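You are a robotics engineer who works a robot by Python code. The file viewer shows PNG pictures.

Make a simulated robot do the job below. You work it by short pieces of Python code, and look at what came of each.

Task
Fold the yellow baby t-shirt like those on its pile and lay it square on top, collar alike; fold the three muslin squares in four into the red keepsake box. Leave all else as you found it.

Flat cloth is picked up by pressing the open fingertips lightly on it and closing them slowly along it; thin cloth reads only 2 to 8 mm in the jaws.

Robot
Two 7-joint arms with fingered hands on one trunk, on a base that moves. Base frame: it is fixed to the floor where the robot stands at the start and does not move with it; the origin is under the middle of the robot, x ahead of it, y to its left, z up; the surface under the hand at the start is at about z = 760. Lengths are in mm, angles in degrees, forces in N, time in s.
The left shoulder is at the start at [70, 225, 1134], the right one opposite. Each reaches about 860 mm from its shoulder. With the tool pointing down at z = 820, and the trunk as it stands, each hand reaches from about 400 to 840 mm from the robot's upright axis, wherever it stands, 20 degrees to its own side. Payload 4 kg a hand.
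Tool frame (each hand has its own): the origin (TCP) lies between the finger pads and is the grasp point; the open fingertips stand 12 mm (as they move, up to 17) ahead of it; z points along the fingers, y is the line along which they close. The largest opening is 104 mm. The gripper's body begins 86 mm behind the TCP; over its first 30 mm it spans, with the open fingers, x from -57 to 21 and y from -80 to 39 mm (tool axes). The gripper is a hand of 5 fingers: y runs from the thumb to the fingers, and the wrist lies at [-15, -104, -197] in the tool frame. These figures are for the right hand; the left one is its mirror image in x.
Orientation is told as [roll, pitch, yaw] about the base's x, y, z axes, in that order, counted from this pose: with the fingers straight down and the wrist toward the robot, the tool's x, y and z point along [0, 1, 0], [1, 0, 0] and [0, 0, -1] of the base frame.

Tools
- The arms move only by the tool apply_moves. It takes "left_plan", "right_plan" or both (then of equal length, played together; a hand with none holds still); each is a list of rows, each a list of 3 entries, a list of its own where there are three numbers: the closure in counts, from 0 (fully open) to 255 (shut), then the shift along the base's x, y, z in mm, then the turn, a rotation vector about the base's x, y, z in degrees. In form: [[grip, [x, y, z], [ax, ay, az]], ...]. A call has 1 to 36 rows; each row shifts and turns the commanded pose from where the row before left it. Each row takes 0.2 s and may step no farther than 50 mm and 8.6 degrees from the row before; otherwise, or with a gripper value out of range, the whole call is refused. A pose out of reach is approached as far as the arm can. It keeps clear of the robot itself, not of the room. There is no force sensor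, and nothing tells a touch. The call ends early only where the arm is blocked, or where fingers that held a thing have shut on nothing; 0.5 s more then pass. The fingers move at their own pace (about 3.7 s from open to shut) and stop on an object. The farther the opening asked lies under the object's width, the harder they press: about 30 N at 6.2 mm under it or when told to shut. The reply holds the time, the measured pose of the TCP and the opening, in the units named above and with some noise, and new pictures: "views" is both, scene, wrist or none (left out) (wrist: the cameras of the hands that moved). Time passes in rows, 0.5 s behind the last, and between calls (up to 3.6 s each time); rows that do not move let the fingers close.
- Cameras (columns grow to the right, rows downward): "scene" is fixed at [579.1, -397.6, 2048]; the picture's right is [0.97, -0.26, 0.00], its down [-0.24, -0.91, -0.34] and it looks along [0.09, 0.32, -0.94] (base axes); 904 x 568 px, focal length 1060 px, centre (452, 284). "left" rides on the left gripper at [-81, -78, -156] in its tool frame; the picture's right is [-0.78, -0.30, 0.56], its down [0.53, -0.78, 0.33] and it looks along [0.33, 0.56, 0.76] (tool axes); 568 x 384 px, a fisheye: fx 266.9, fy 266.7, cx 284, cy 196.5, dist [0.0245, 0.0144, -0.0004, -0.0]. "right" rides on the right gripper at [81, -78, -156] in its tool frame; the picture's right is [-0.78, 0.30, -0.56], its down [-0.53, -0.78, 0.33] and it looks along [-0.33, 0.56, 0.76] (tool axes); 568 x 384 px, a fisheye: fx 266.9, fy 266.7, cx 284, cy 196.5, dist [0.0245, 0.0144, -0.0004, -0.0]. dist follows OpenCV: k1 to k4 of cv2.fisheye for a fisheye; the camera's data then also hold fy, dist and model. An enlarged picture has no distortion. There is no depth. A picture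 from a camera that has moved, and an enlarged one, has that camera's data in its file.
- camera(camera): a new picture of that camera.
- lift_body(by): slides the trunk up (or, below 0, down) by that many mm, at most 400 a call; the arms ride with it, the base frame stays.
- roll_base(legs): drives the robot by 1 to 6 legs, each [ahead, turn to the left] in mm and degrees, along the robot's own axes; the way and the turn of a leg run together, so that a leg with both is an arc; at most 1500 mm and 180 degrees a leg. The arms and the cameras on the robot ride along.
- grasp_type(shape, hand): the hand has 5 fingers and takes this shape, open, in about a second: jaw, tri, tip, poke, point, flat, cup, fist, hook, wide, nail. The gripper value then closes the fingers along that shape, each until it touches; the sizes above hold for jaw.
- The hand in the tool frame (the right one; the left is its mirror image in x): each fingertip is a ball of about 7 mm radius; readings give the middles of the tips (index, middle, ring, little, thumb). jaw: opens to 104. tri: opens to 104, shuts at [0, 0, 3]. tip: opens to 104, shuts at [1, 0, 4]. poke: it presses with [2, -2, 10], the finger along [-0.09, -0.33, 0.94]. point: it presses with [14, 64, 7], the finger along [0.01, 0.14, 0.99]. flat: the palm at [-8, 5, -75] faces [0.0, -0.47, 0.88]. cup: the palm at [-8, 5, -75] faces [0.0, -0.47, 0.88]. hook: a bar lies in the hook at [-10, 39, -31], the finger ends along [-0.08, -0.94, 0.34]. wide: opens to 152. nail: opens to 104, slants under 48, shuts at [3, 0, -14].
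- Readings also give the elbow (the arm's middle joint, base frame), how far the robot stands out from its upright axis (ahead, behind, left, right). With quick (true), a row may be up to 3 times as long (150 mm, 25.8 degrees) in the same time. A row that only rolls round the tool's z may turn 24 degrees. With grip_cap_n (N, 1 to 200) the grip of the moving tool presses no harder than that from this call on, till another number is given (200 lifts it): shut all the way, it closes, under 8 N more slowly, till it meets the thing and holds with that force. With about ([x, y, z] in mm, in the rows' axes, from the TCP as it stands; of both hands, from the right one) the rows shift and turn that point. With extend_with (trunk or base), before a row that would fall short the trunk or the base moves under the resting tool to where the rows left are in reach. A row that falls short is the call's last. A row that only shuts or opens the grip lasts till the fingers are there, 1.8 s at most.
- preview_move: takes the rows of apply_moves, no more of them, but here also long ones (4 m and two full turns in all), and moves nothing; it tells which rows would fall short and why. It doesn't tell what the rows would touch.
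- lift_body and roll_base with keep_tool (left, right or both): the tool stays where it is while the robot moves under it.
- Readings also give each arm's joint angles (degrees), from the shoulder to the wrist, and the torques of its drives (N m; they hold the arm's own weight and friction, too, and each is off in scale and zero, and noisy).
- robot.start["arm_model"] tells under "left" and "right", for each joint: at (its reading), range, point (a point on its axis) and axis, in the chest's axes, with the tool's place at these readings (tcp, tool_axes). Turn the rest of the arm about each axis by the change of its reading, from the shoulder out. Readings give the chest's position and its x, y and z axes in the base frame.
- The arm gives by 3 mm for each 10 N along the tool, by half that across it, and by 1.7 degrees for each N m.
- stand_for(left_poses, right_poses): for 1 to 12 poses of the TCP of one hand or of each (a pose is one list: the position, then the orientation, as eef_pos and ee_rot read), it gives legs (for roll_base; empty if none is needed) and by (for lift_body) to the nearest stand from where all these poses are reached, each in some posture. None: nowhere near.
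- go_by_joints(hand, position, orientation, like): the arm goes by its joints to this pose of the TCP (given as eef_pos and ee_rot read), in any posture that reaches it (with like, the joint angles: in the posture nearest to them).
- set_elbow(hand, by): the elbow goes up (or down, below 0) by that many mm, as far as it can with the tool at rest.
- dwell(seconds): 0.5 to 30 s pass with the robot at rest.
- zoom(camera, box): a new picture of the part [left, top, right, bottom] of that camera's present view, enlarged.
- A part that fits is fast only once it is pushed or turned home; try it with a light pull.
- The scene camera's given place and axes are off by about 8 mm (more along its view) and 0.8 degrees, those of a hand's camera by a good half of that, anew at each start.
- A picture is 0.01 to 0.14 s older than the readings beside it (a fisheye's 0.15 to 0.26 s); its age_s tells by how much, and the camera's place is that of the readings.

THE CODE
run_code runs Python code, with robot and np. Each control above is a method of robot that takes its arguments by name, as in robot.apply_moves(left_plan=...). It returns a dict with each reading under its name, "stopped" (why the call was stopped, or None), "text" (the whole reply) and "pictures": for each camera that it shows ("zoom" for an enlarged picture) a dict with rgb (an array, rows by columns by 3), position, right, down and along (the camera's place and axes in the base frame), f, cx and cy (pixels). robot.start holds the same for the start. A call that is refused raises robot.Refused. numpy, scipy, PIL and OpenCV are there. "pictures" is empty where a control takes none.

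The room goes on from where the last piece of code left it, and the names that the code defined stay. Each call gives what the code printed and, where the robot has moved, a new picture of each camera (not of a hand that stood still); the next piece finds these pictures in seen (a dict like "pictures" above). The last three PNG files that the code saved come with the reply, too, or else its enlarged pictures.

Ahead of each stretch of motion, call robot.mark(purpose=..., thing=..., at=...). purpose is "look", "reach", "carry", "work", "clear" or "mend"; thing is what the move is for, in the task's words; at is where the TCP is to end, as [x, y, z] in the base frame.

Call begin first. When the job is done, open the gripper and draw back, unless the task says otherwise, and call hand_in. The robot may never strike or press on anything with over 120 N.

Request:
begin()

```text
The code runs in /workdir/runs/start0.
time_s: 0.0
left_eef_pos: [433.6, 81.6, 875.8]
left_ee_rot: [0.0, 0.0, 0.0]
left_opening: 103.7
left_shape: jaw
left_fingertips: [[-5.7, 57.2, 3.1], [11.0, 58.9, 4.7], [27.8, 59.2, 0.2], [42.7, 57.3, -19.4], [0.5, -58.9, 2.5]]
left_joint angles: [16.8, -1.0, -28.7, 132.4, -11.4, -114.5, 22.1]
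left_joint torques: [8.76, -2.85, 0.65, 4.46, -0.13, 0.74, 0.12]
left_elbow: [182.0, 210.0, 824.0]
right_eef_pos: [440.2, -400.3, 900.9]
right_ee_rot: [0.1, 0.0, 0.0]
right_opening: 103.7
right_shape: jaw
right_fingertips: [[6.1, 57.4, 3.8], [-11.3, 59.2, 4.5], [-27.4, 59.2, -0.4], [-43.1, 56.8, -18.4], [0.3, -58.3, 2.5]]
right_joint angles: [-10.4, 64.2, 19.4, 125.6, 57.3, -76.7, 24.7]
right_joint torques: [6.48, 11.26, 8.17, 1.25, -0.15, 0.63, -0.16]
right_elbow: [64.0, -525.0, 996.0]
trunk travel left (down, up): [-629.0, 311.0]
robot x, y, heading: [3.3, 3.7, 0.1]
stands out: [520.0, 270.0, 310.0, 600.0]
chest position: [0.1, -0.2, 1134.3]
chest axes: [[1.0, 0.0, -0.0001], [0.0, 1.0, 0.0002], [0.0001, -0.0002, 1.0]]
at 0 s; pictures: scene, right, left
```

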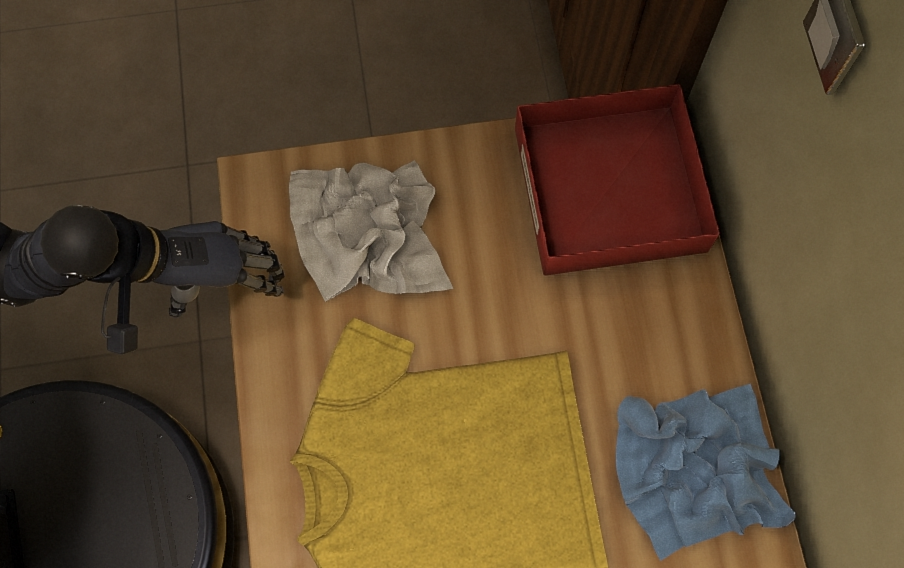

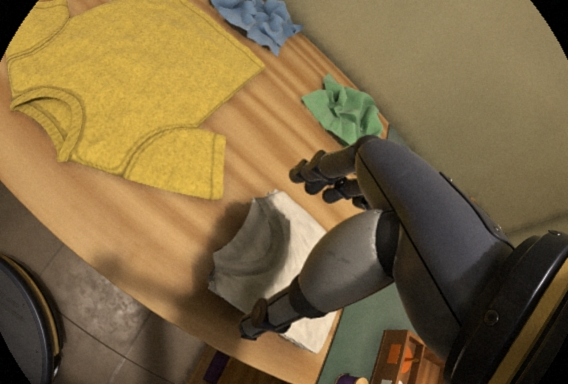

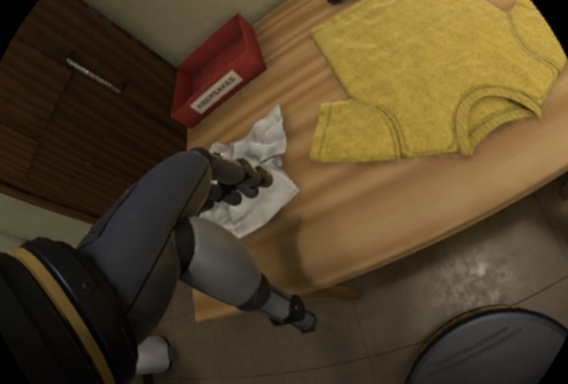

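```python
import numpy as np, cv2, json
from PIL import Image
s=robot.start
print(s.keys())
print(s['text'])
for k,p in s['pictures'].items():
    print(k,{a:(b if a!='rgb' else b.shape) for a,b in p.items()})
print(json.dumps(s['arm_model']))
def save(p,name,scale=1):
    im=p['rgb'] if isinstance(p,dict) else p
    im=Image.fromarray(np.asarray(im).astype(np.uint8))
    if scale!=1: im=im.resize((int(im.width*scale),int(im.height*scale)),Image.LANCZOS)
    im.save(name)
save(s['pictures']['right'],'r.png',2)
save(s['pictures']['left'],'l.png',2)
save(s['pictures']['scene'],'s.png',1.5)
```

```text
dict_keys(['stopped', 'text', 'time_s', 'left_eef_pos', 'left_ee_rot', 'left_opening', 'left_shape', 'left_fingertips', 'left_joint angles', 'left_joint torques', 'left_elbow', 'right_eef_pos', 'right_ee_rot', 'right_opening', 'right_shape', 'right_fingertips', 'right_joint angles', 'right_joint torques', 'right_elbow', 'trunk travel left (down, up)', 'robot x, y, heading', 'stands out', 'chest position', 'chest axes', 'pictures', 'arm_model'])
time_s: 0.0
left_eef_pos: [433.6, 81.6, 875.8]
left_ee_rot: [0.0, 0.0, 0.0]
left_opening: 103.7
left_shape: jaw
left_fingertips: [[-5.7, 57.2, 3.1], [11.0, 58.9, 4.7], [27.8, 59.2, 0.2], [42.7, 57.3, -19.4], [0.5, -58.9, 2.5]]
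left_joint angles: [16.8, -1.0, -28.7, 132.4, -11.4, -114.5, 22.1]
left_joint torques: [8.76, -2.85, 0.65, 4.46, -0.13, 0.74, 0.12]
left_elbow: [182.0, 210.0, 824.0]
right_eef_pos: [440.2, -400.3, 900.9]
right_ee_rot: [0.1, 0.0, 0.0]
right_opening: 103.7
right_shape: jaw
right_fingertips: [[6.1, 57.4, 3.8], [-11.3, 59.2, 4.5], [-27.4, 59.2, -0.4], [-43.1, 56.8, -18.4], [0.3, -58.3, 2.5]]
right_joint angles: [-10.4, 64.2, 19.4, 125.6, 57.3, -76.7, 24.7]
right_joint torques: [6.48, 11.26, 8.17, 1.25, -0.15, 0.63, -0.16]
right_elbow: [64.0, -525.0, 996.0]
trunk travel left (down, up): [-629.0, 311.0]
robot x, y, heading: [3.3, 3.7, 0.1]
stands out: [520.0, 270.0, 310.0, 600.0]
chest position: [0.1, -0.2, 1134.3]
chest axes: [[1.0, 0.0, -0.0001], [0.0, 1.0, 0.0002], [0.0001, -0.0002, 1.0]]
scene {'position': array([ 579.1, -397.6, 2048. ]), 'right': array([ 0.9658, -0.2594,  0.    ]), 'down': array([-0.2443, -0.9096, -0.336 ]), 'along': array([ 0.0872,  0.3245, -0.9419]), 'f': 1059.9, 'cx': 452.0, 'cy': 284.0, 'age_s': 0.027, 'rgb': (568, 904, 3)}
right {'position': array([ 362.7, -319.6, 1056.5]), 'right': array([ 0.2967, -0.7777,  0.5542]), 'down': array([-0.7774, -0.5337, -0.3327]), 'along': array([ 0.5546, -0.3321, -0.7629]), 'f': 266.9, 'cx': 284.0, 'cy': 196.5, 'fy': 266.7, 'dist': array([ 0.0245,  0.0144, -0.0004, -0.    ]), 'model': 'fisheye', 'age_s': 0.204, 'rgb': (384, 568, 3)}
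left {'position': array([3.5590e+02, 1.0000e+00, 1.0311e+03]), 'right': array([-0.2969, -0.7755, -0.5572]), 'down': array([-0.7771,  0.5354, -0.3309]), 'along': array([ 0.5549,  0.3347, -0.7617]), 'f': 266.9, 'cx': 284.0, 'cy': 196.5, 'fy': 266.7, 'dist': array([ 0.0245,  0.0144, -0.0004, -0.    ]), 'model': 'fisheye', 'age_s': 0.18, 'rgb': (384, 568, 3)}
{"left": {"at": [16.79, -0.99, -28.66, 132.4, -11.41, -114.48, 22.12], "range": [[-66.0, 170.0], [-23.0, 147.0], [-147.0, 147.0], [2.0, 144.0], [-164.0, 164.0], [-115.0, 115.0], [-172.0, 172.0]], "point": [[69.9, 155.2, 0.0], [69.9, 225.2, 0.0], [98.5, 223.5, -94.7], [182.0, 209.8, -310.6], [239.6, 169.2, -238.0], [328.9, 97.0, -61.2], [362.0, 97.0, -105.2]], "axis": [[0.0, -1.0, 0.0002], [0.9573, 0.0, 0.2889], [-0.2889, 0.0175, 0.9572], [-0.4636, -0.8774, -0.1239], [-0.4237, 0.3423, -0.8386], [-0.3005, -0.9265, -0.2264], [-0.6022, 0.0002, 0.7984]], "slides": [false, false, false, false, false, false, false], "tcp": [433.4, 81.9, -258.4], "tool_axes": [[-0.0002, 1.0, -0.0004], [1.0, 0.0002, 0.0004], [0.0004, -0.0004, -1.0]]}, "right": {"at": [-10.4, 64.18, 19.36, 125.56, 57.34, -76.72, 24.68], "range": [[-66.0, 170.0], [-23.0, 147.0], [-147.0, 147.0], [2.0, 144.0], [-164.0, 164.0], [-115.0, 115.0], [-172.0, 172.0]], "point": [[69.9, -154.8, 0.1], [69.9, -224.8, 0.1], [62.1, -313.9, -42.3], [63.6, -524.8, -138.7], [157.5, -500.8, -109.6], [335.5, -415.2, -35.9], [368.6, -415.2, -79.9]], "axis": [[0.0, -1.0, 0.0002], [-0.9836, 0.0, 0.1804], [-0.0785, -0.9003, -0.4282], [-0.173, -0.4107, 0.8952], [0.8444, 0.4061, 0.3494], [0.3335, -0.9089, 0.2503], [0.6021, 0.001, -0.7985]], "slides": [false, false, false, false, false, false, false], "tcp": [440.0, -400.0, -233.1], "tool_axes": [[0.0, 1.0, 0.0012], [1.0, 0.0, 0.0003], [0.0003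, 0.0012, -1.0]]}}
at 0 s; pictures: r.png, l.png, s.png
```

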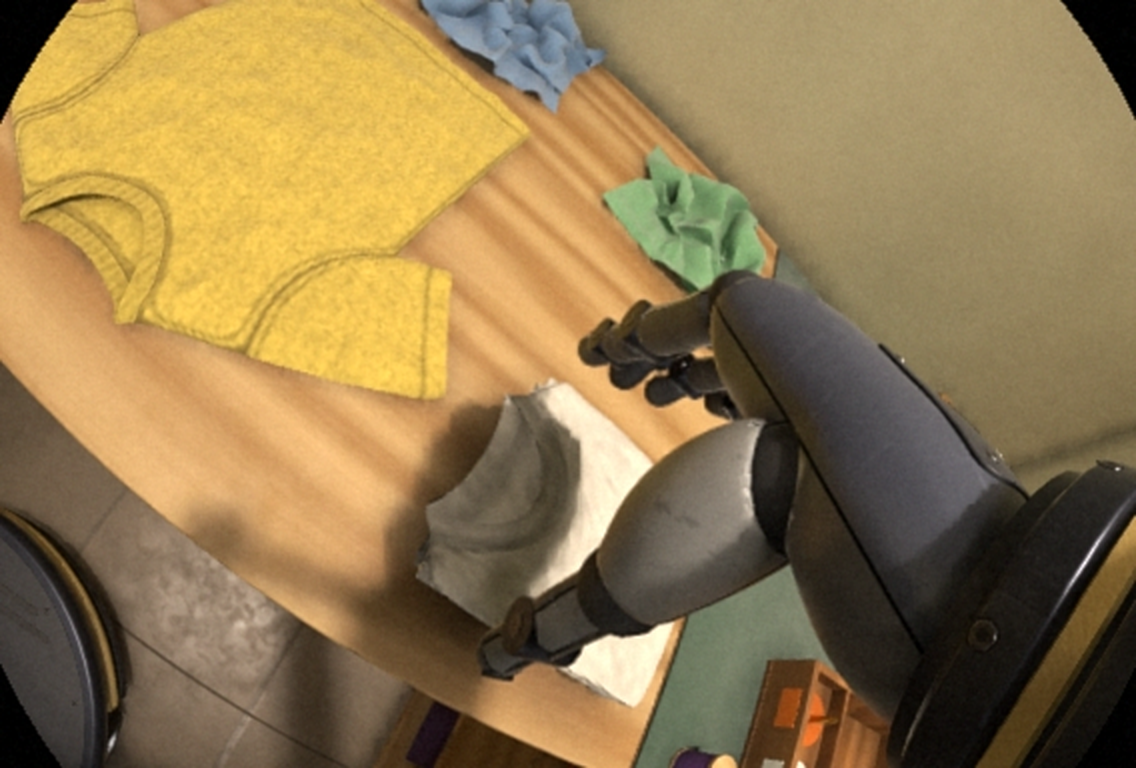

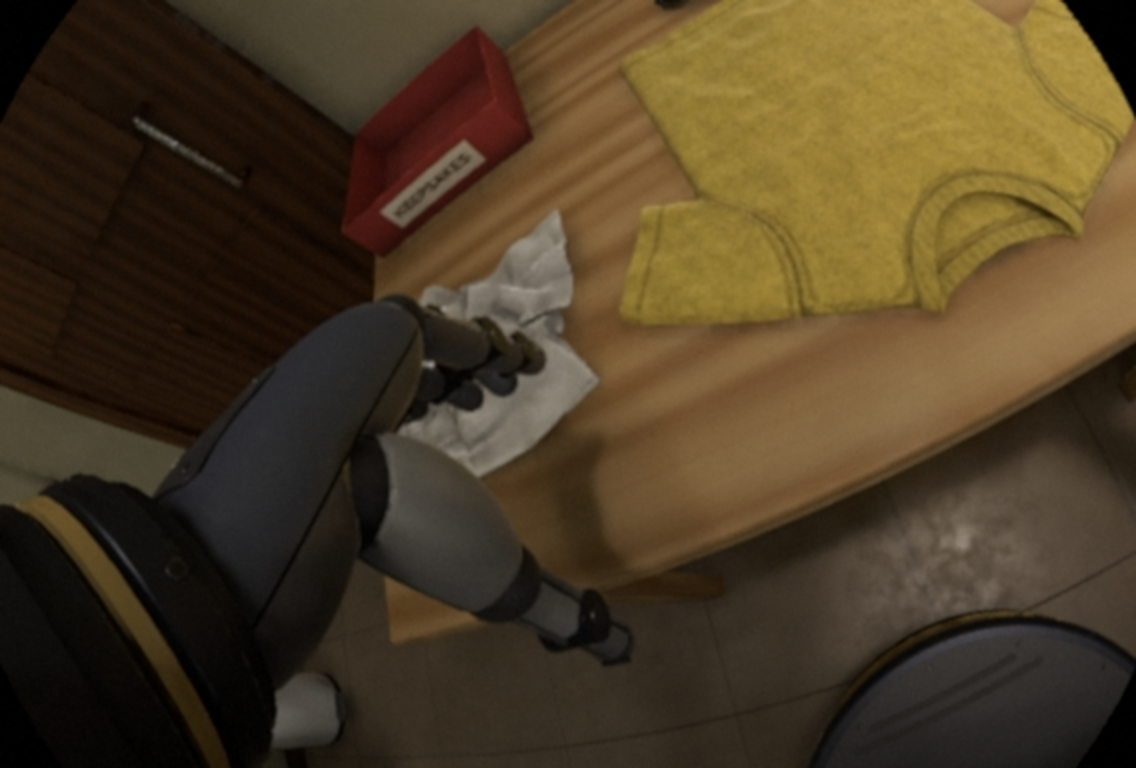

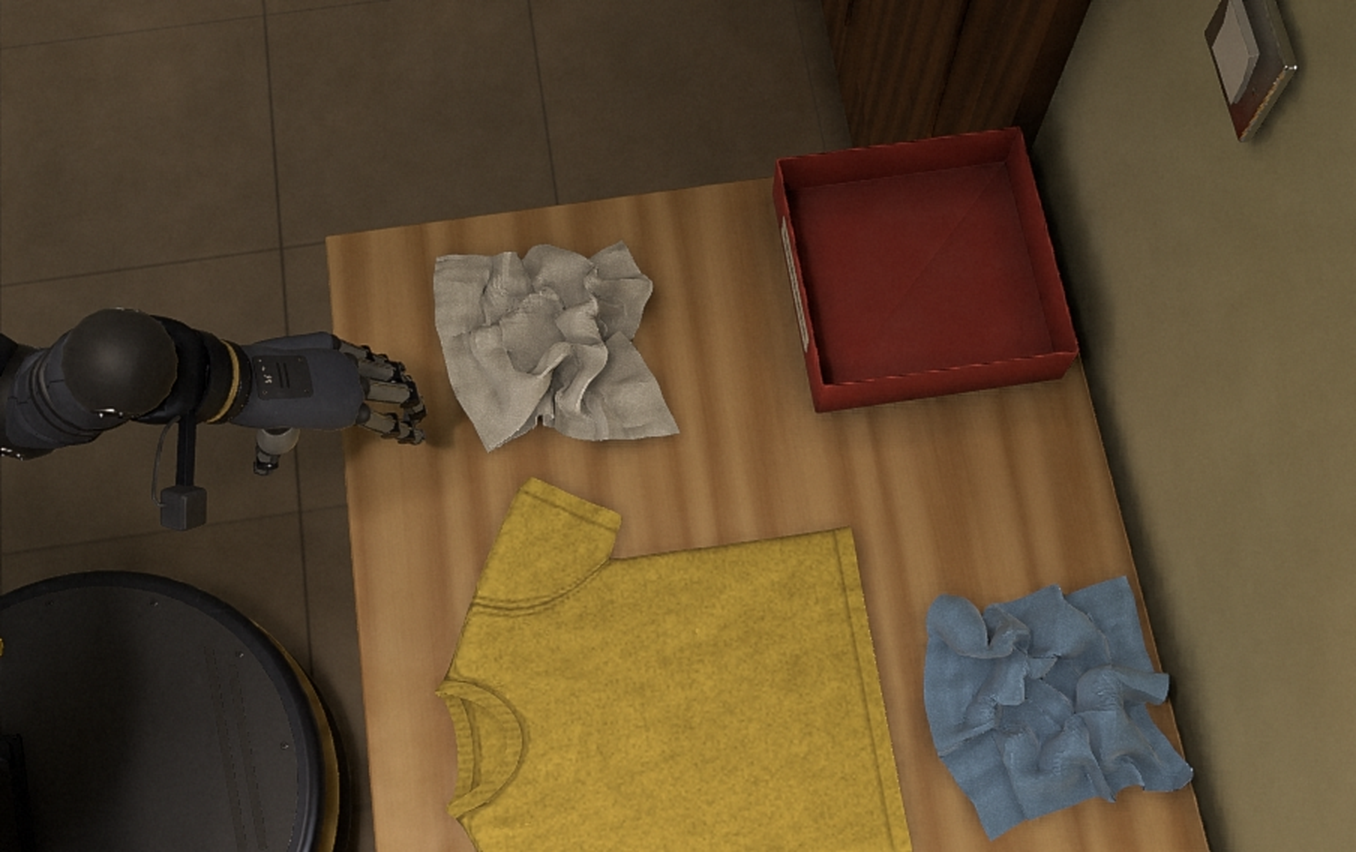

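```python
def proj(p,P):
    P=np.asarray(P,float); d=P-np.asarray(p['position'])
    x=d@np.asarray(p['right']); y=d@np.asarray(p['down']); z=d@np.asarray(p['along'])
    if p.get('model')=='fisheye':
        r=np.hypot(x,y); th=np.arctan2(r,z); k=p['dist']
        td=th*(1+k[0]*th**2+k[1]*th**4+k[2]*th**6+k[3]*th**8)
        u=p['cx']+p['f']*td*x/np.maximum(r,1e-9); v=p['cy']+p.get('fy',p['f'])*td*y/np.maximum(r,1e-9)
        bad=th>1.45
    else:
        u=p['cx']+p['f']*x/z; v=p['cy']+p.get('fy',p['f'])*y/z; bad=z<=0
    u=np.where(bad,-1e4,u); v=np.where(bad,-1e4,v)
    return np.stack([u,v],-1)
def ray(p,u,v):
    a=(u-p['cx'])/p['f']; b=(v-p['cy'])/p.get('fy',p['f'])
    if p.get('model')=='fisheye':
        td=np.hypot(a,b); k=p['dist']; th=td
        for i in range(30):
            th=th-(th*(1+k[0]*th**2+k[1]*th**4+k[2]*th**6+k[3]*th**8)-td)/(1+3*k[0]*th**2+5*k[1]*th**4+7*k[2]*th**6+9*k[3]*th**8)
        sc=np.sin(th)/max(td,1e-9); d=np.array([a*sc,b*sc,np.cos(th)])
    else: d=np.array([a,b,1.])
    w=d[0]*np.asarray(p['right'])+d[1]*np.asarray(p['down'])+d[2]*np.asarray(p['along'])
    return w/np.linalg.norm(w)
def hit(p,u,v,z=760):
    w=ray(p,u,v); o=np.asarray(p['position'],float); return o+w*(z-o[2])/w[2]
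def ortho(p,xr=(300,1150),yr=(-750,400),z=760,sc=1.0,grid=50,gain=1.0):
    # picture: up = +x, left = +y
    xs=np.arange(xr[1],xr[0],-1/sc); ys=np.arange(yr[1],yr[0],-1/sc)
    Y,X=np.meshgrid(ys,xs); P=np.stack([X,Y,np.full_like(X,z)],-1)
    uv=proj(p,P).astype(np.float32)
    im=cv2.remap(np.ascontiguousarray(p['rgb']).astype(np.uint8),uv[...,0],uv[...,1],cv2.INTER_CUBIC)
    im=np.clip(im*float(gain),0,255).astype(np.uint8)
    if grid:
        ov=im.copy()
        for x in range(int(np.ceil(xr[0]/grid))*grid,int(xr[1]),grid):
            r=int(round((xr[1]-x)*sc)); cv2.line(ov,(0,r),(im.shape[1],r),(0,255,255),1)
        for y in range(int(np.ceil(yr[0]/grid))*grid,int(yr[1]),grid):
            c=int(round((yr[1]-y)*sc)); cv2.line(ov,(c,0),(c,im.shape[0]),(0,255,255),1)
        im=cv2.addWeighted(ov,0.22,im,0.78,0)
        for x in range(int(np.ceil(xr[0]/grid))*grid,int(xr[1]),grid):
            r=int(round((xr[1]-x)*sc)); cv2.putText(im,str(x),(2,r-2),0,0.4,(255,255,255),1,cv2.LINE_AA)
        for y in range(int(np.ceil(yr[0]/grid))*grid,int(yr[1]),grid):
            c=int(round((yr[1]-y)*sc)); cv2.putText(im,str(y),(c+2,12),0,0.4,(255,255,255),1,cv2.LINE_AA)
    return im
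S0=s['pictures']
save(ortho(S0['scene'],gain=1.3),'s.png');save(ortho(S0['right']),'r.png');save(ortho(S0['left'],gain=1.3),'l.png')
```

```text
at 0 s; pictures: s.png, r.png, l.png
```

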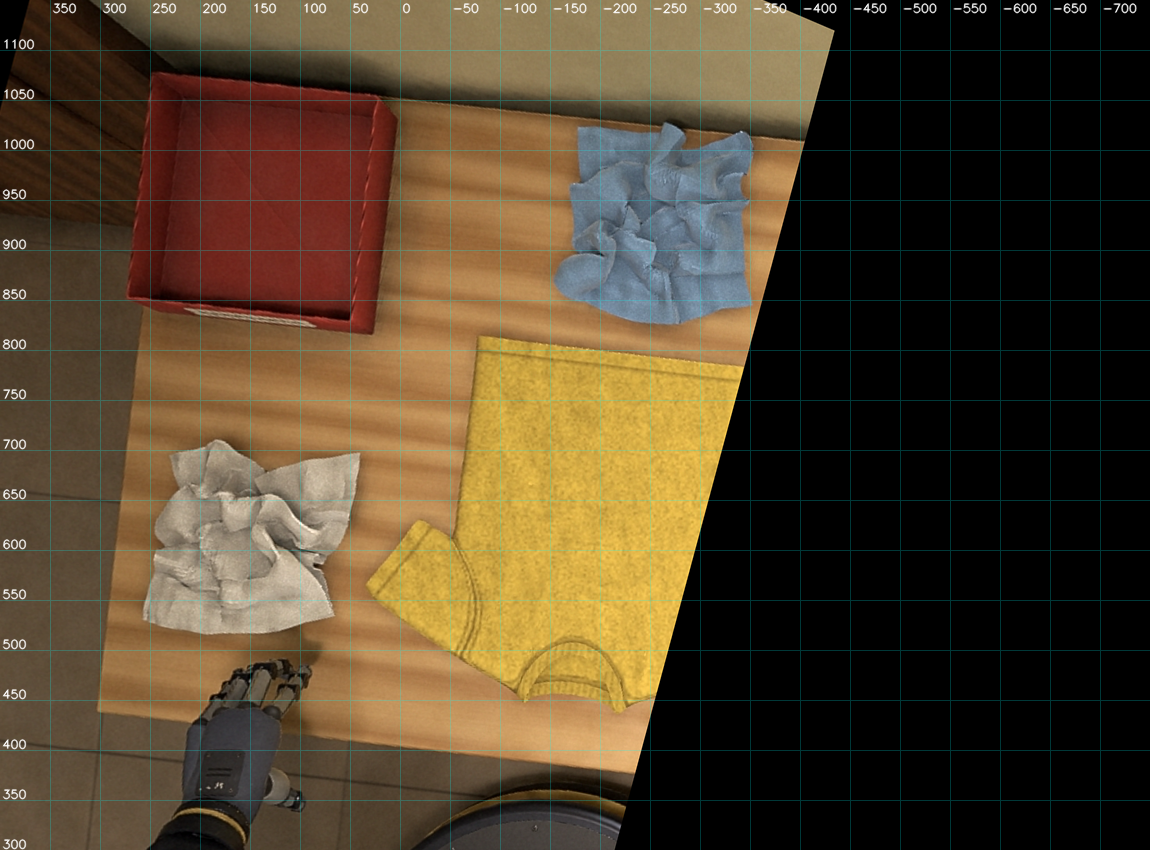

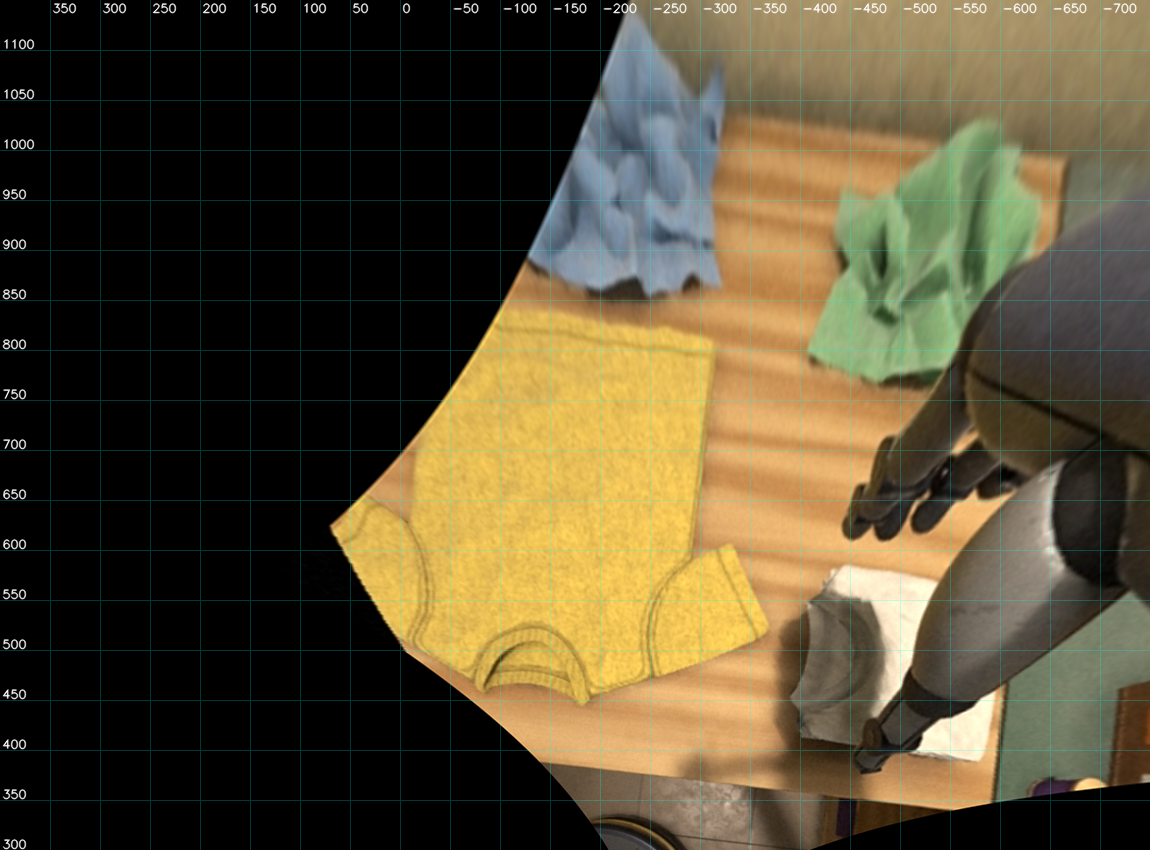

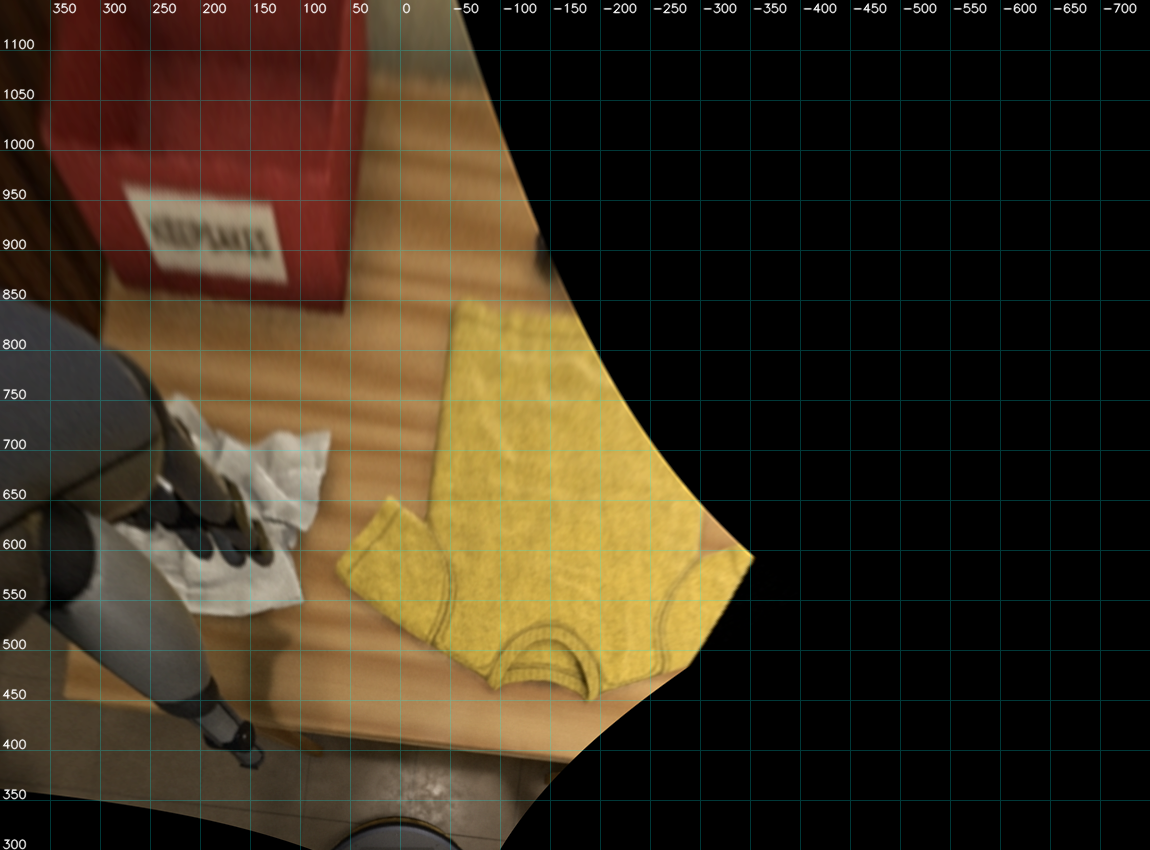

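```python
z1=robot.zoom(camera='right',box=[190,170,360,370])['pictures']['zoom']
z2=robot.zoom(camera='right',box=[280,50,410,170])['pictures']['zoom']
z3=robot.zoom(camera='right',box=[0,0,280,220])['pictures']['zoom']
print({a:(b if a!='rgb' else b.shape) for a,b in z1.items()})
```

```text
{'position': array([ 362.7, -319.6, 1056.5]), 'right': array([ 0.2967, -0.7777,  0.5542]), 'down': array([-0.7774, -0.5337, -0.3327]), 'along': array([ 0.5546, -0.3321, -0.7629]), 'f': 640.9, 'cx': 311.5, 'cy': 66.1, 'age_s': 0.204, 'rgb': (568, 568, 3)}
at 0 s; pictures: 002_zoom.png, 003_zoom.png, 004_zoom.png
```

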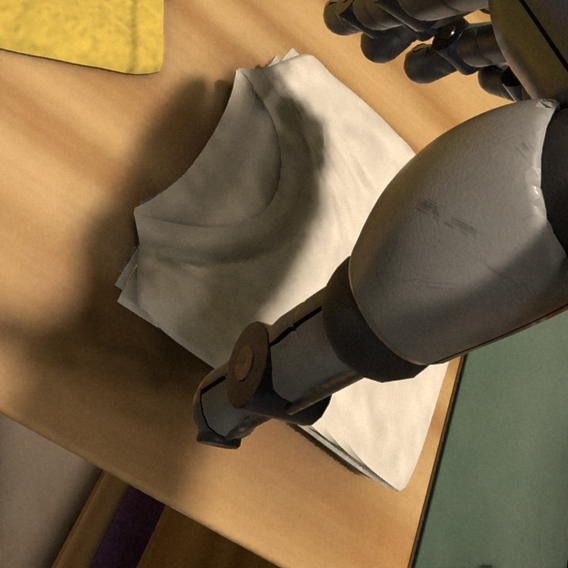

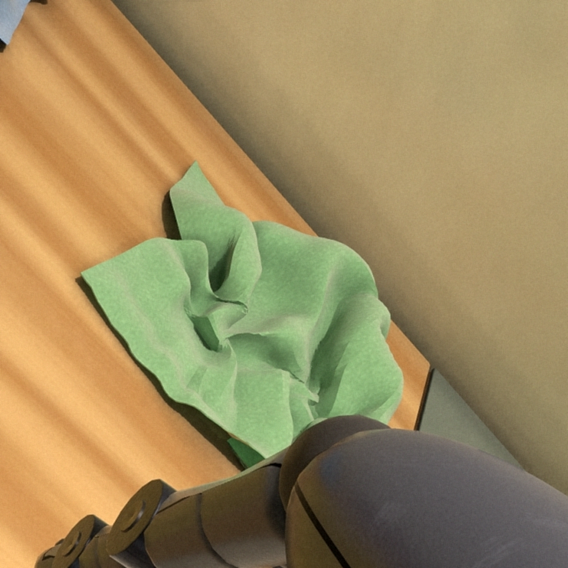

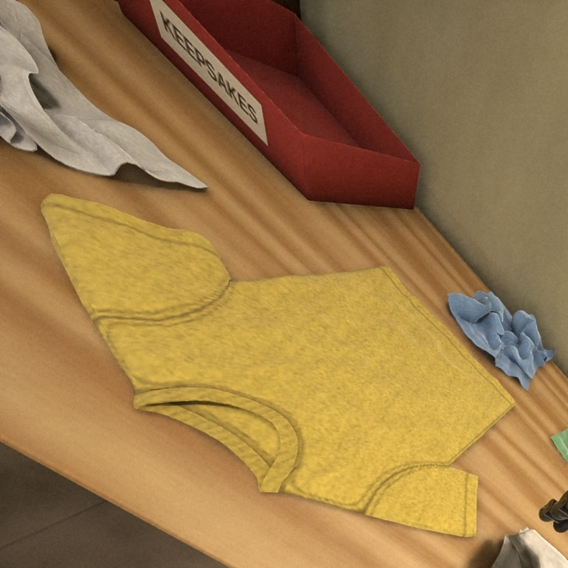

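```python
def zoom(cam,box):
    return robot.zoom(camera=cam,box=[int(b) for b in box])['pictures']['zoom']
def tipsW(st,h):
    from scipy.spatial.transform import Rotation as Rot
    R=Rtool(st[h+'_ee_rot']); return np.array(st[h+'_eef_pos'])+np.array(st[h+'_fingertips'])@R.T
from scipy.spatial.transform import Rotation as Rot
R0=np.array([[0,1,0],[1,0,0],[0,0,-1.]]).T
def Rtool(rpy): return Rot.from_euler('xyz',rpy,degrees=True).as_matrix()@R0
def drawpts(p,P,r=None,gain=1.0,col=(0,255,0)):
    im=np.clip(np.array(p['rgb']).astype(float)*gain,0,255).astype(np.uint8).copy()
    for q in np.atleast_2d(P):
        uv=proj(p,q); d=np.linalg.norm(q-p['position'])
        rr=3 if r is None else r*p['f']/((q-p['position'])@p['along'])
        cv2.circle(im,(int(round(uv[0]*16)),int(round(uv[1]*16))),int(rr*16),col,1,cv2.LINE_AA,4)
    return im
zs=zoom('scene',[150,200,310,340])
zl=zoom('left',[180,130,340,350])
zr=zoom('right',[220,130,380,350])
save(drawpts(zs,tipsW(s,'left'),7,2.0),'a.png',1.5)
save(drawpts(zl,tipsW(s,'left'),7,1.6),'b.png',1.5)
save(drawpts(zr,tipsW(s,'right'),7,1.3),'c.png',1.5)
```

```text
at 0 s; pictures: a.png, b.png, c.png
```

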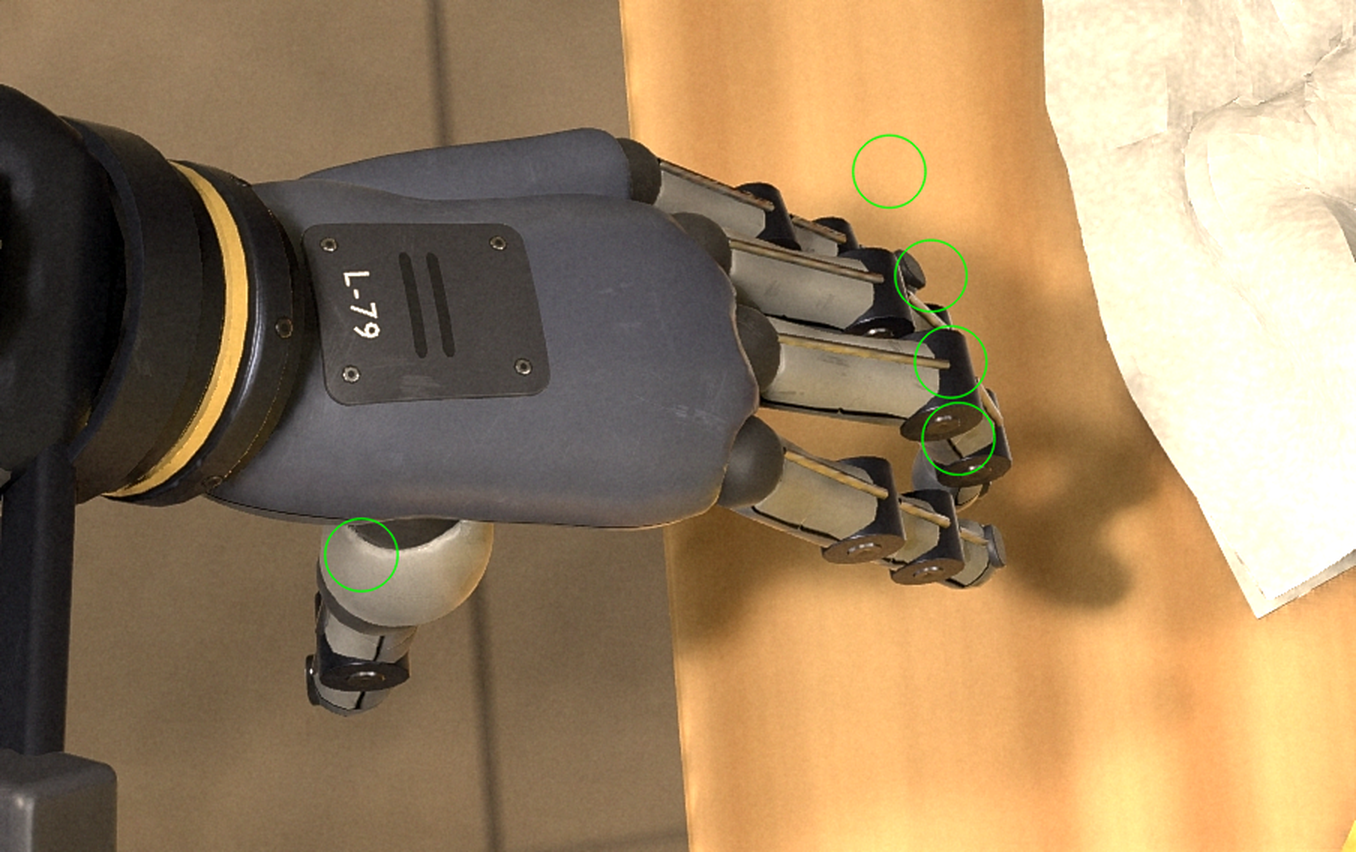

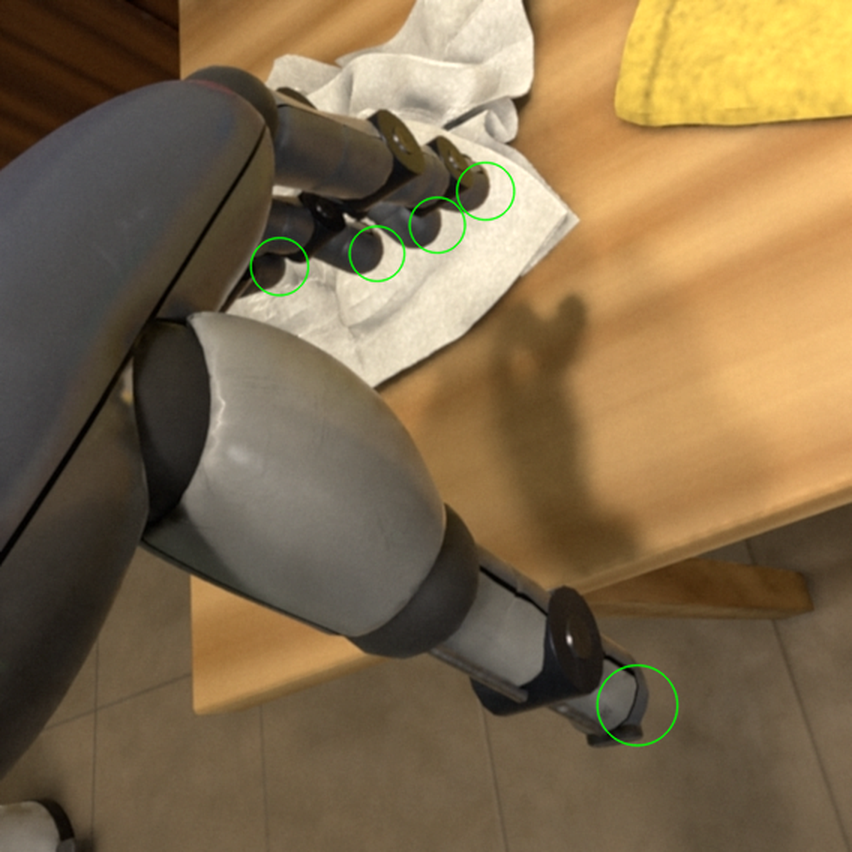

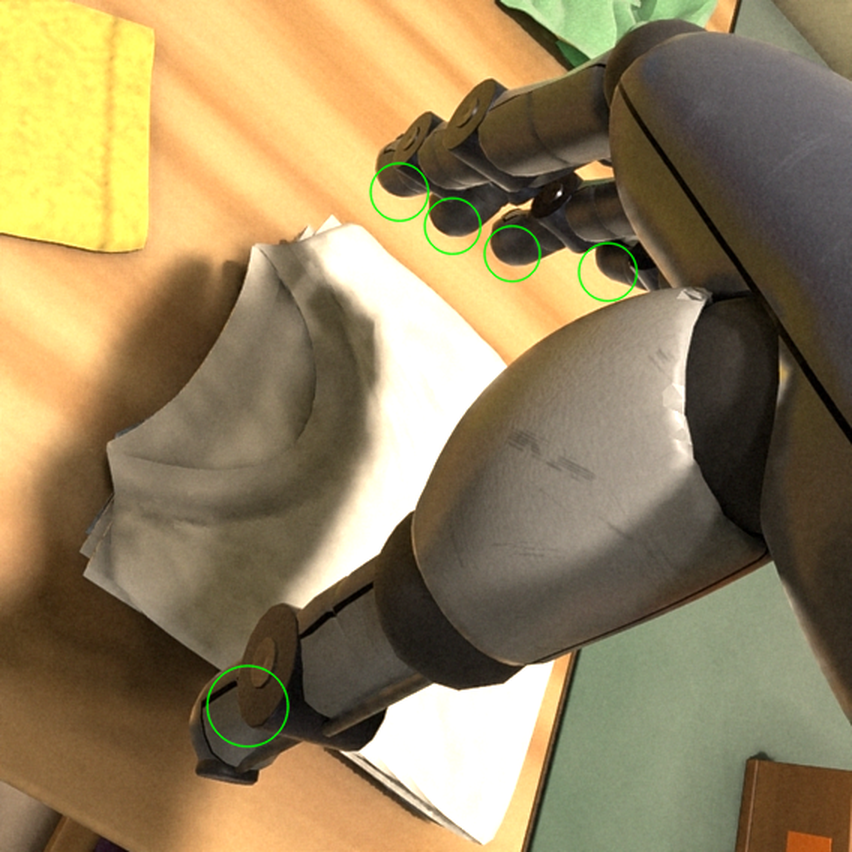

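```python
Z0={'zs':zs,'zl':zl,'zr':zr}
Z0['s1']=zoom('scene',[260,300,640,568])
Z0['s2']=zoom('scene',[200,120,560,340])
Z0['s3']=zoom('scene',[480,60,780,300])
Z0['l1']=zoom('left',[300,0,568,200])
Z0['l2']=zoom('left',[400,20,568,170])
Z0['l3']=zoom('left',[290,0,430,170])
Z0['r1']=zoom('right',[0,40,150,200])
Z0['r2']=zoom('right',[100,0,280,210])
Z0['r3']=zoom('right',[0,0,150,100])
kw=dict(xr=(400,880),yr=(-400,100),sc=2)
save(ortho(Z0['s1'],gain=1.3,**kw),'a.png');save(ortho(Z0['l1'],gain=1.3,**kw),'b.png');save(ortho(z3,**kw),'c.png')
```

```text
at 0 s; pictures: a.png, b.png, c.png
```

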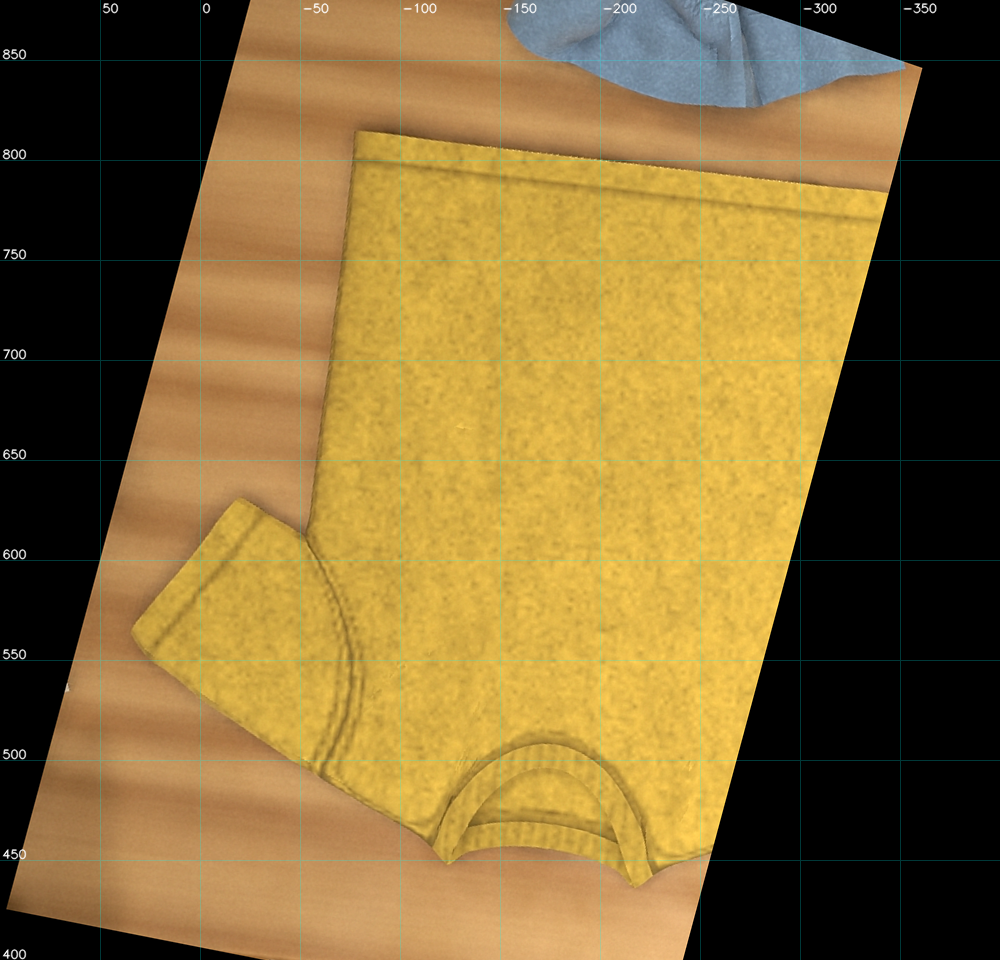

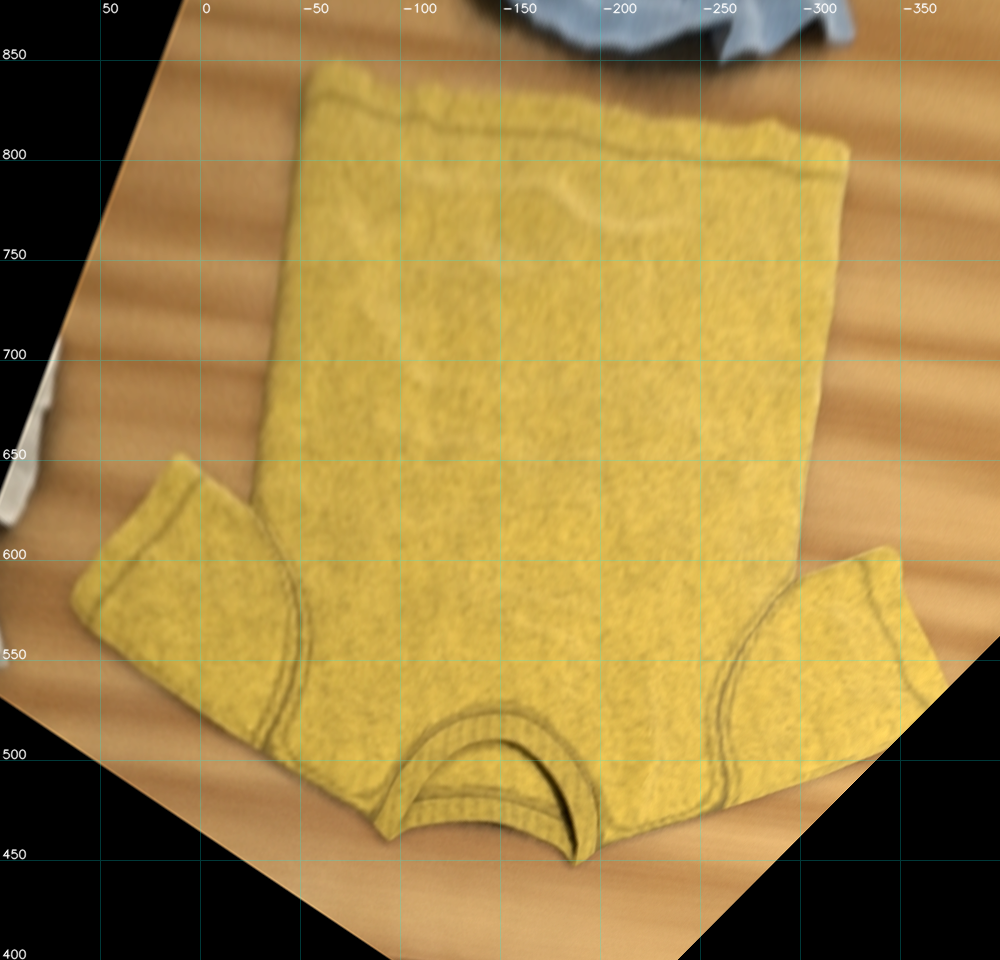

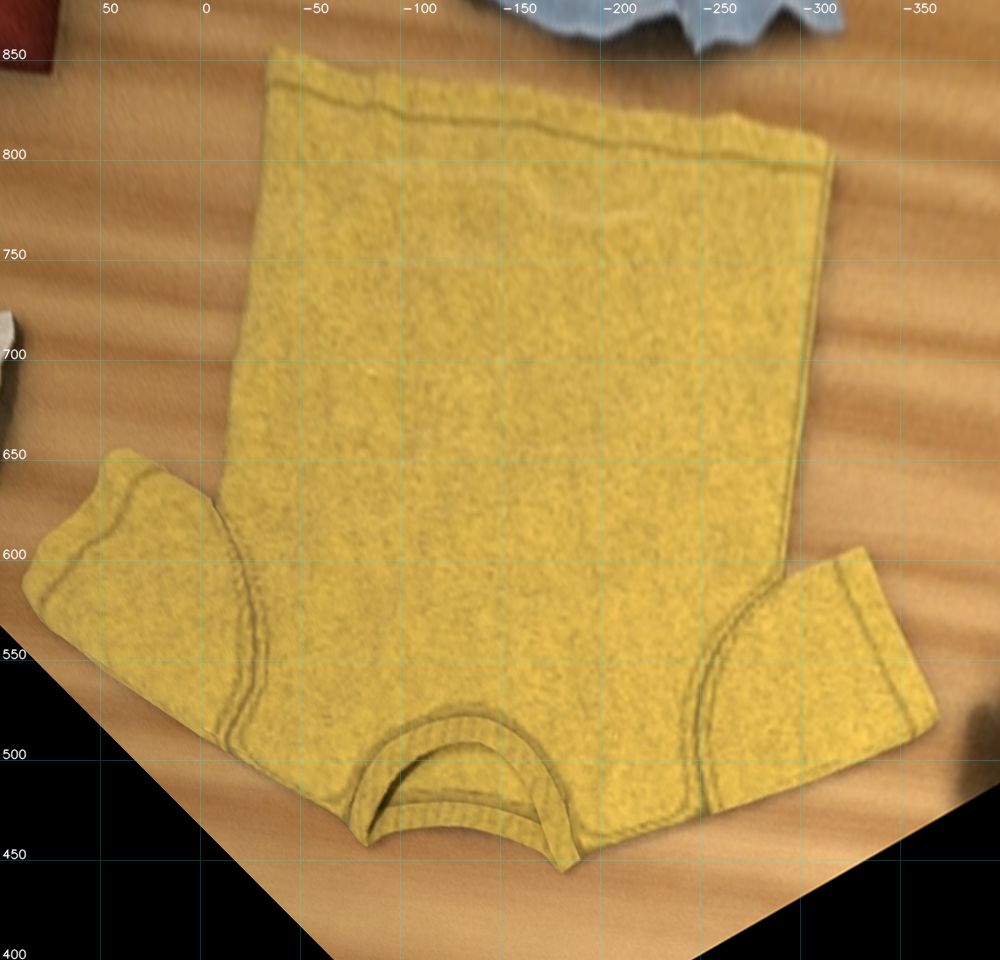

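```python
from scipy.optimize import least_squares
CAL={'scene':np.zeros(6),'left':np.zeros(6),'right':np.zeros(6)}
def corr(p,cam,c=None):
    c=CAL[cam] if c is None else c
    A=np.array([p['right'],p['down'],p['along']],float).T
    u,_,vt=np.linalg.svd(A); A=u@vt
    q=dict(p); q['position']=np.asarray(p['position'],float)+A@c[:3]
    B=A@Rot.from_rotvec(np.radians(c[3:])).as_matrix()
    q['right'],q['down'],q['along']=B[:,0],B[:,1],B[:,2]
    return q
def hp(im,s1=1.5,s2=8):
    g=cv2.cvtColor(im,cv2.COLOR_RGB2GRAY).astype(np.float32)
    return cv2.GaussianBlur(g,(0,0),s1)-cv2.GaussianBlur(g,(0,0),s2)
def match(pa,pb,pts,z,half=18,srch=40,sc=2,off=(0,0),s1=1.5):
    out=[]
    for (x,y) in pts:
        A=ortho(pa,(x-half-8,x+half+8),(y-half-8,y+half+8),z,sc,0)
        xb,yb=x+off[0],y+off[1]
        B=ortho(pb,(xb-half-srch,xb+half+srch),(yb-half-srch,yb+half+srch),z,sc,0)
        if (A.sum(2)==0).mean()>0.0 : out.append(None); continue
        a=hp(A,s1)[8*sc:-8*sc,8*sc:-8*sc]; b=hp(B,s1)
        r=cv2.matchTemplate(b,a,cv2.TM_CCOEFF_NORMED); _,m,_,l=cv2.minMaxLoc(r)
        c,rw=l
        if 0<c<r.shape[1]-1 and 0<rw<r.shape[0]-1:
            dc=(r[rw,c-1]-r[rw,c+1])/(2*(r[rw,c-1]-2*r[rw,c]+r[rw,c+1])); dr=(r[rw-1,c]-r[rw+1,c])/(2*(r[rw-1,c]-2*r[rw,c]+r[rw+1,c]))
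            out.append((xb+srch-(rw+dr)/sc,yb+srch-(c+dc)/sc,m))
        else: out.append(None)
    return out
pts=[(x,y) for x in range(500,800,40) for y in range(-330,40,40)]
def isyellow(p,P):
    uv=proj(p,P); u,v=int(uv[0]),int(uv[1])
    if not(0<=u<p['rgb'].shape[1] and 0<=v<p['rgb'].shape[0]): return False
    r,g,b=p['rgb'][v,u].astype(float); return b/r<0.40 and g/r>0.72
pts=[q for q in pts if isyellow(z3,[q[0],q[1],768])]
ml=match(z3,Z0['l1'],pts,768,srch=12); ms=match(z3,Z0['s1'],pts,768,srch=15,off=(-10,-33))
for q,a,b in zip(pts,ml,ms):
    print(q, None if a is None else np.round([a[0]-q[0],a[1]-q[1],a[2]],2), None if b is None else np.round([b[0]-q[0],b[1]-q[1],b[2]],2))
save(Z0['s2'],'a.png',1.5);save(Z0['s3'],'b.png',1.5);save(Z0['l3'],'c.png',1.5)
```

```text
(500, -330) [0.95 7.42 0.31] None
(500, -290) [2.63 0.06 0.62] None
(500, -250) [ 1.27 -2.42  0.76] [ -8.98 -21.52   0.19]
(500, -210) [ 1.15 -5.13  0.68] [-17.57 -46.96   0.36]
(500, -170) [-10.96   6.51   0.75] [ -8.96 -35.97   0.94]
(500, -130) [ 0.79 -6.08  0.75] [ -8.8  -37.39   0.61]
(500, -90) [ 1.44 -9.64  0.59] [ -9.95 -39.38   0.71]
(500, -50) [ -1.84 -11.2    0.46] [ -9.99 -42.15   0.7 ]
(540, -330) [0.46 0.48 0.82] None
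(540, -290) [ 0.19 -0.18  0.84] None
(540, -250) [-0.19 -2.    0.59] [  4.56 -27.05   0.38]
(540, -210) [ 0.06 -5.84  0.7 ] [-10.88 -34.88   0.81]
(540, -170) [-0.18 -7.12  0.67] [-10.92 -36.52   0.74]
(540, -130) [ 0.08 -7.    0.83] [-10.13 -37.2    0.79]
(540, -90) [-0.32 -9.5   0.8 ] [-11.18 -39.42   0.86]
(540, -50) [ -0.34 -11.56   0.69] [-11.34 -41.66   0.8 ]
(540, -10) None [-11.07 -42.5    0.64]
(540, 30) None None
(580, -330) [-11.49  -5.9    0.64] None
(580, -290) [-0.58 -0.47  0.66] None
(580, -250) [-0.52 -5.96  0.71] [-12.59 -33.08   0.21]
(580, -210) [-0.79 -6.76  0.79] [-12.61 -34.82   0.81]
(580, -170) [-0.99 -6.32  0.79] [-11.85 -35.9    0.85]
(580, -130) [-1.45 -8.67  0.66] [-12.73 -37.84   0.76]
(580, -90) [-1.6  -9.87  0.74] [-12.72 -39.28   0.78]
(580, -50) None [-13.77 -42.57   0.81]
(580, -10) None [-14.46 -43.63   0.72]
(580, 30) [9.87 2.42 0.13] [-15.56 -47.45   0.63]
(620, -290) [5.93 3.1  0.57] None
(620, -250) [-1.89 -6.17  0.64] [  1.8  -18.74   0.19]
(620, -210) [-1.8  -8.54  0.83] [-15.18 -34.97   0.87]
(620, -170) [-2.21 -8.7   0.78] [-14.92 -36.36   0.77]
(620, -130) [-2.29 -9.14  0.82] [-14.36 -37.68   0.82]
(620, -90) [-2.67 -9.65  0.72] [-14.04 -39.05   0.83]
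(620, -50) [-2.83 -9.77  0.79] [-13.27 -40.03   0.83]
(620, -10) [ -3.24 -11.4    0.67] [-13.54 -41.58   0.78]
(620, 30) [-11.63 -11.63   0.4 ] [-16.97 -47.33   0.48]
(660, -290) [4.31 2.48 0.67] None
(660, -250) [-3.01 -3.53  0.7 ] [-13.13 -32.34   0.64]
(660, -210) [-3.13 -5.92  0.66] [-14.65 -34.12   0.75]
(660, -170) [-3.38 -6.85  0.8 ] [-14.6  -35.77   0.81]
(660, -130) [-3.58 -8.49  0.83] [-15.3  -37.37   0.8 ]
(660, -90) [-3.9  -9.92  0.67] [-15.39 -39.1    0.71]
(660, -50) [ -4.14 -10.92   0.79] [-15.49 -40.55   0.76]
(700, -290) [-3.27 -2.39  0.6 ] None
(700, -250) [-3.74 -2.21  0.78] [-12.82 -32.34   0.81]
(700, -210) [-4.12 -3.65  0.61] [-13.63 -33.54   0.68]
(700, -170) [-4.1  -7.3   0.76] [-16.03 -35.44   0.75]
(700, -130) [-4.33 -9.01  0.61] [-16.93 -37.22   0.66]
(700, -90) None [-19.29 -40.47   0.42]
(700, -50) None [-19.52 -41.69   0.64]
(740, -290) [-4.2  -2.73  0.76] [  4.47 -27.1    0.5 ]
(740, -250) [-4.51 -3.18  0.78] [-14.49 -32.23   0.79]
(740, -210) [-5.14 -6.14  0.4 ] [-17.02 -33.95   0.45]
(740, -170) [ -4.82 -10.91   0.66] [-20.85 -36.6    0.63]
(740, -90) [-5.46 -9.31  0.54] [-17.52 -38.18   0.58]
(780, -290) [-4.67 -1.97  0.84] [-14.98 -23.58   0.64]
(780, -250) [-5.29 -3.56  0.9 ] [-16.36 -32.02   0.79]
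(780, -210) [-5.67 -5.09  0.87] [-17.15 -33.42   0.82]
(780, -170) [-5.41 -9.11  0.67] [-21.42 -35.78   0.43]
(780, -50) None [ -9.36 -39.1    0.56]
at 0 s; pictures: a.png, b.png, c.png
```

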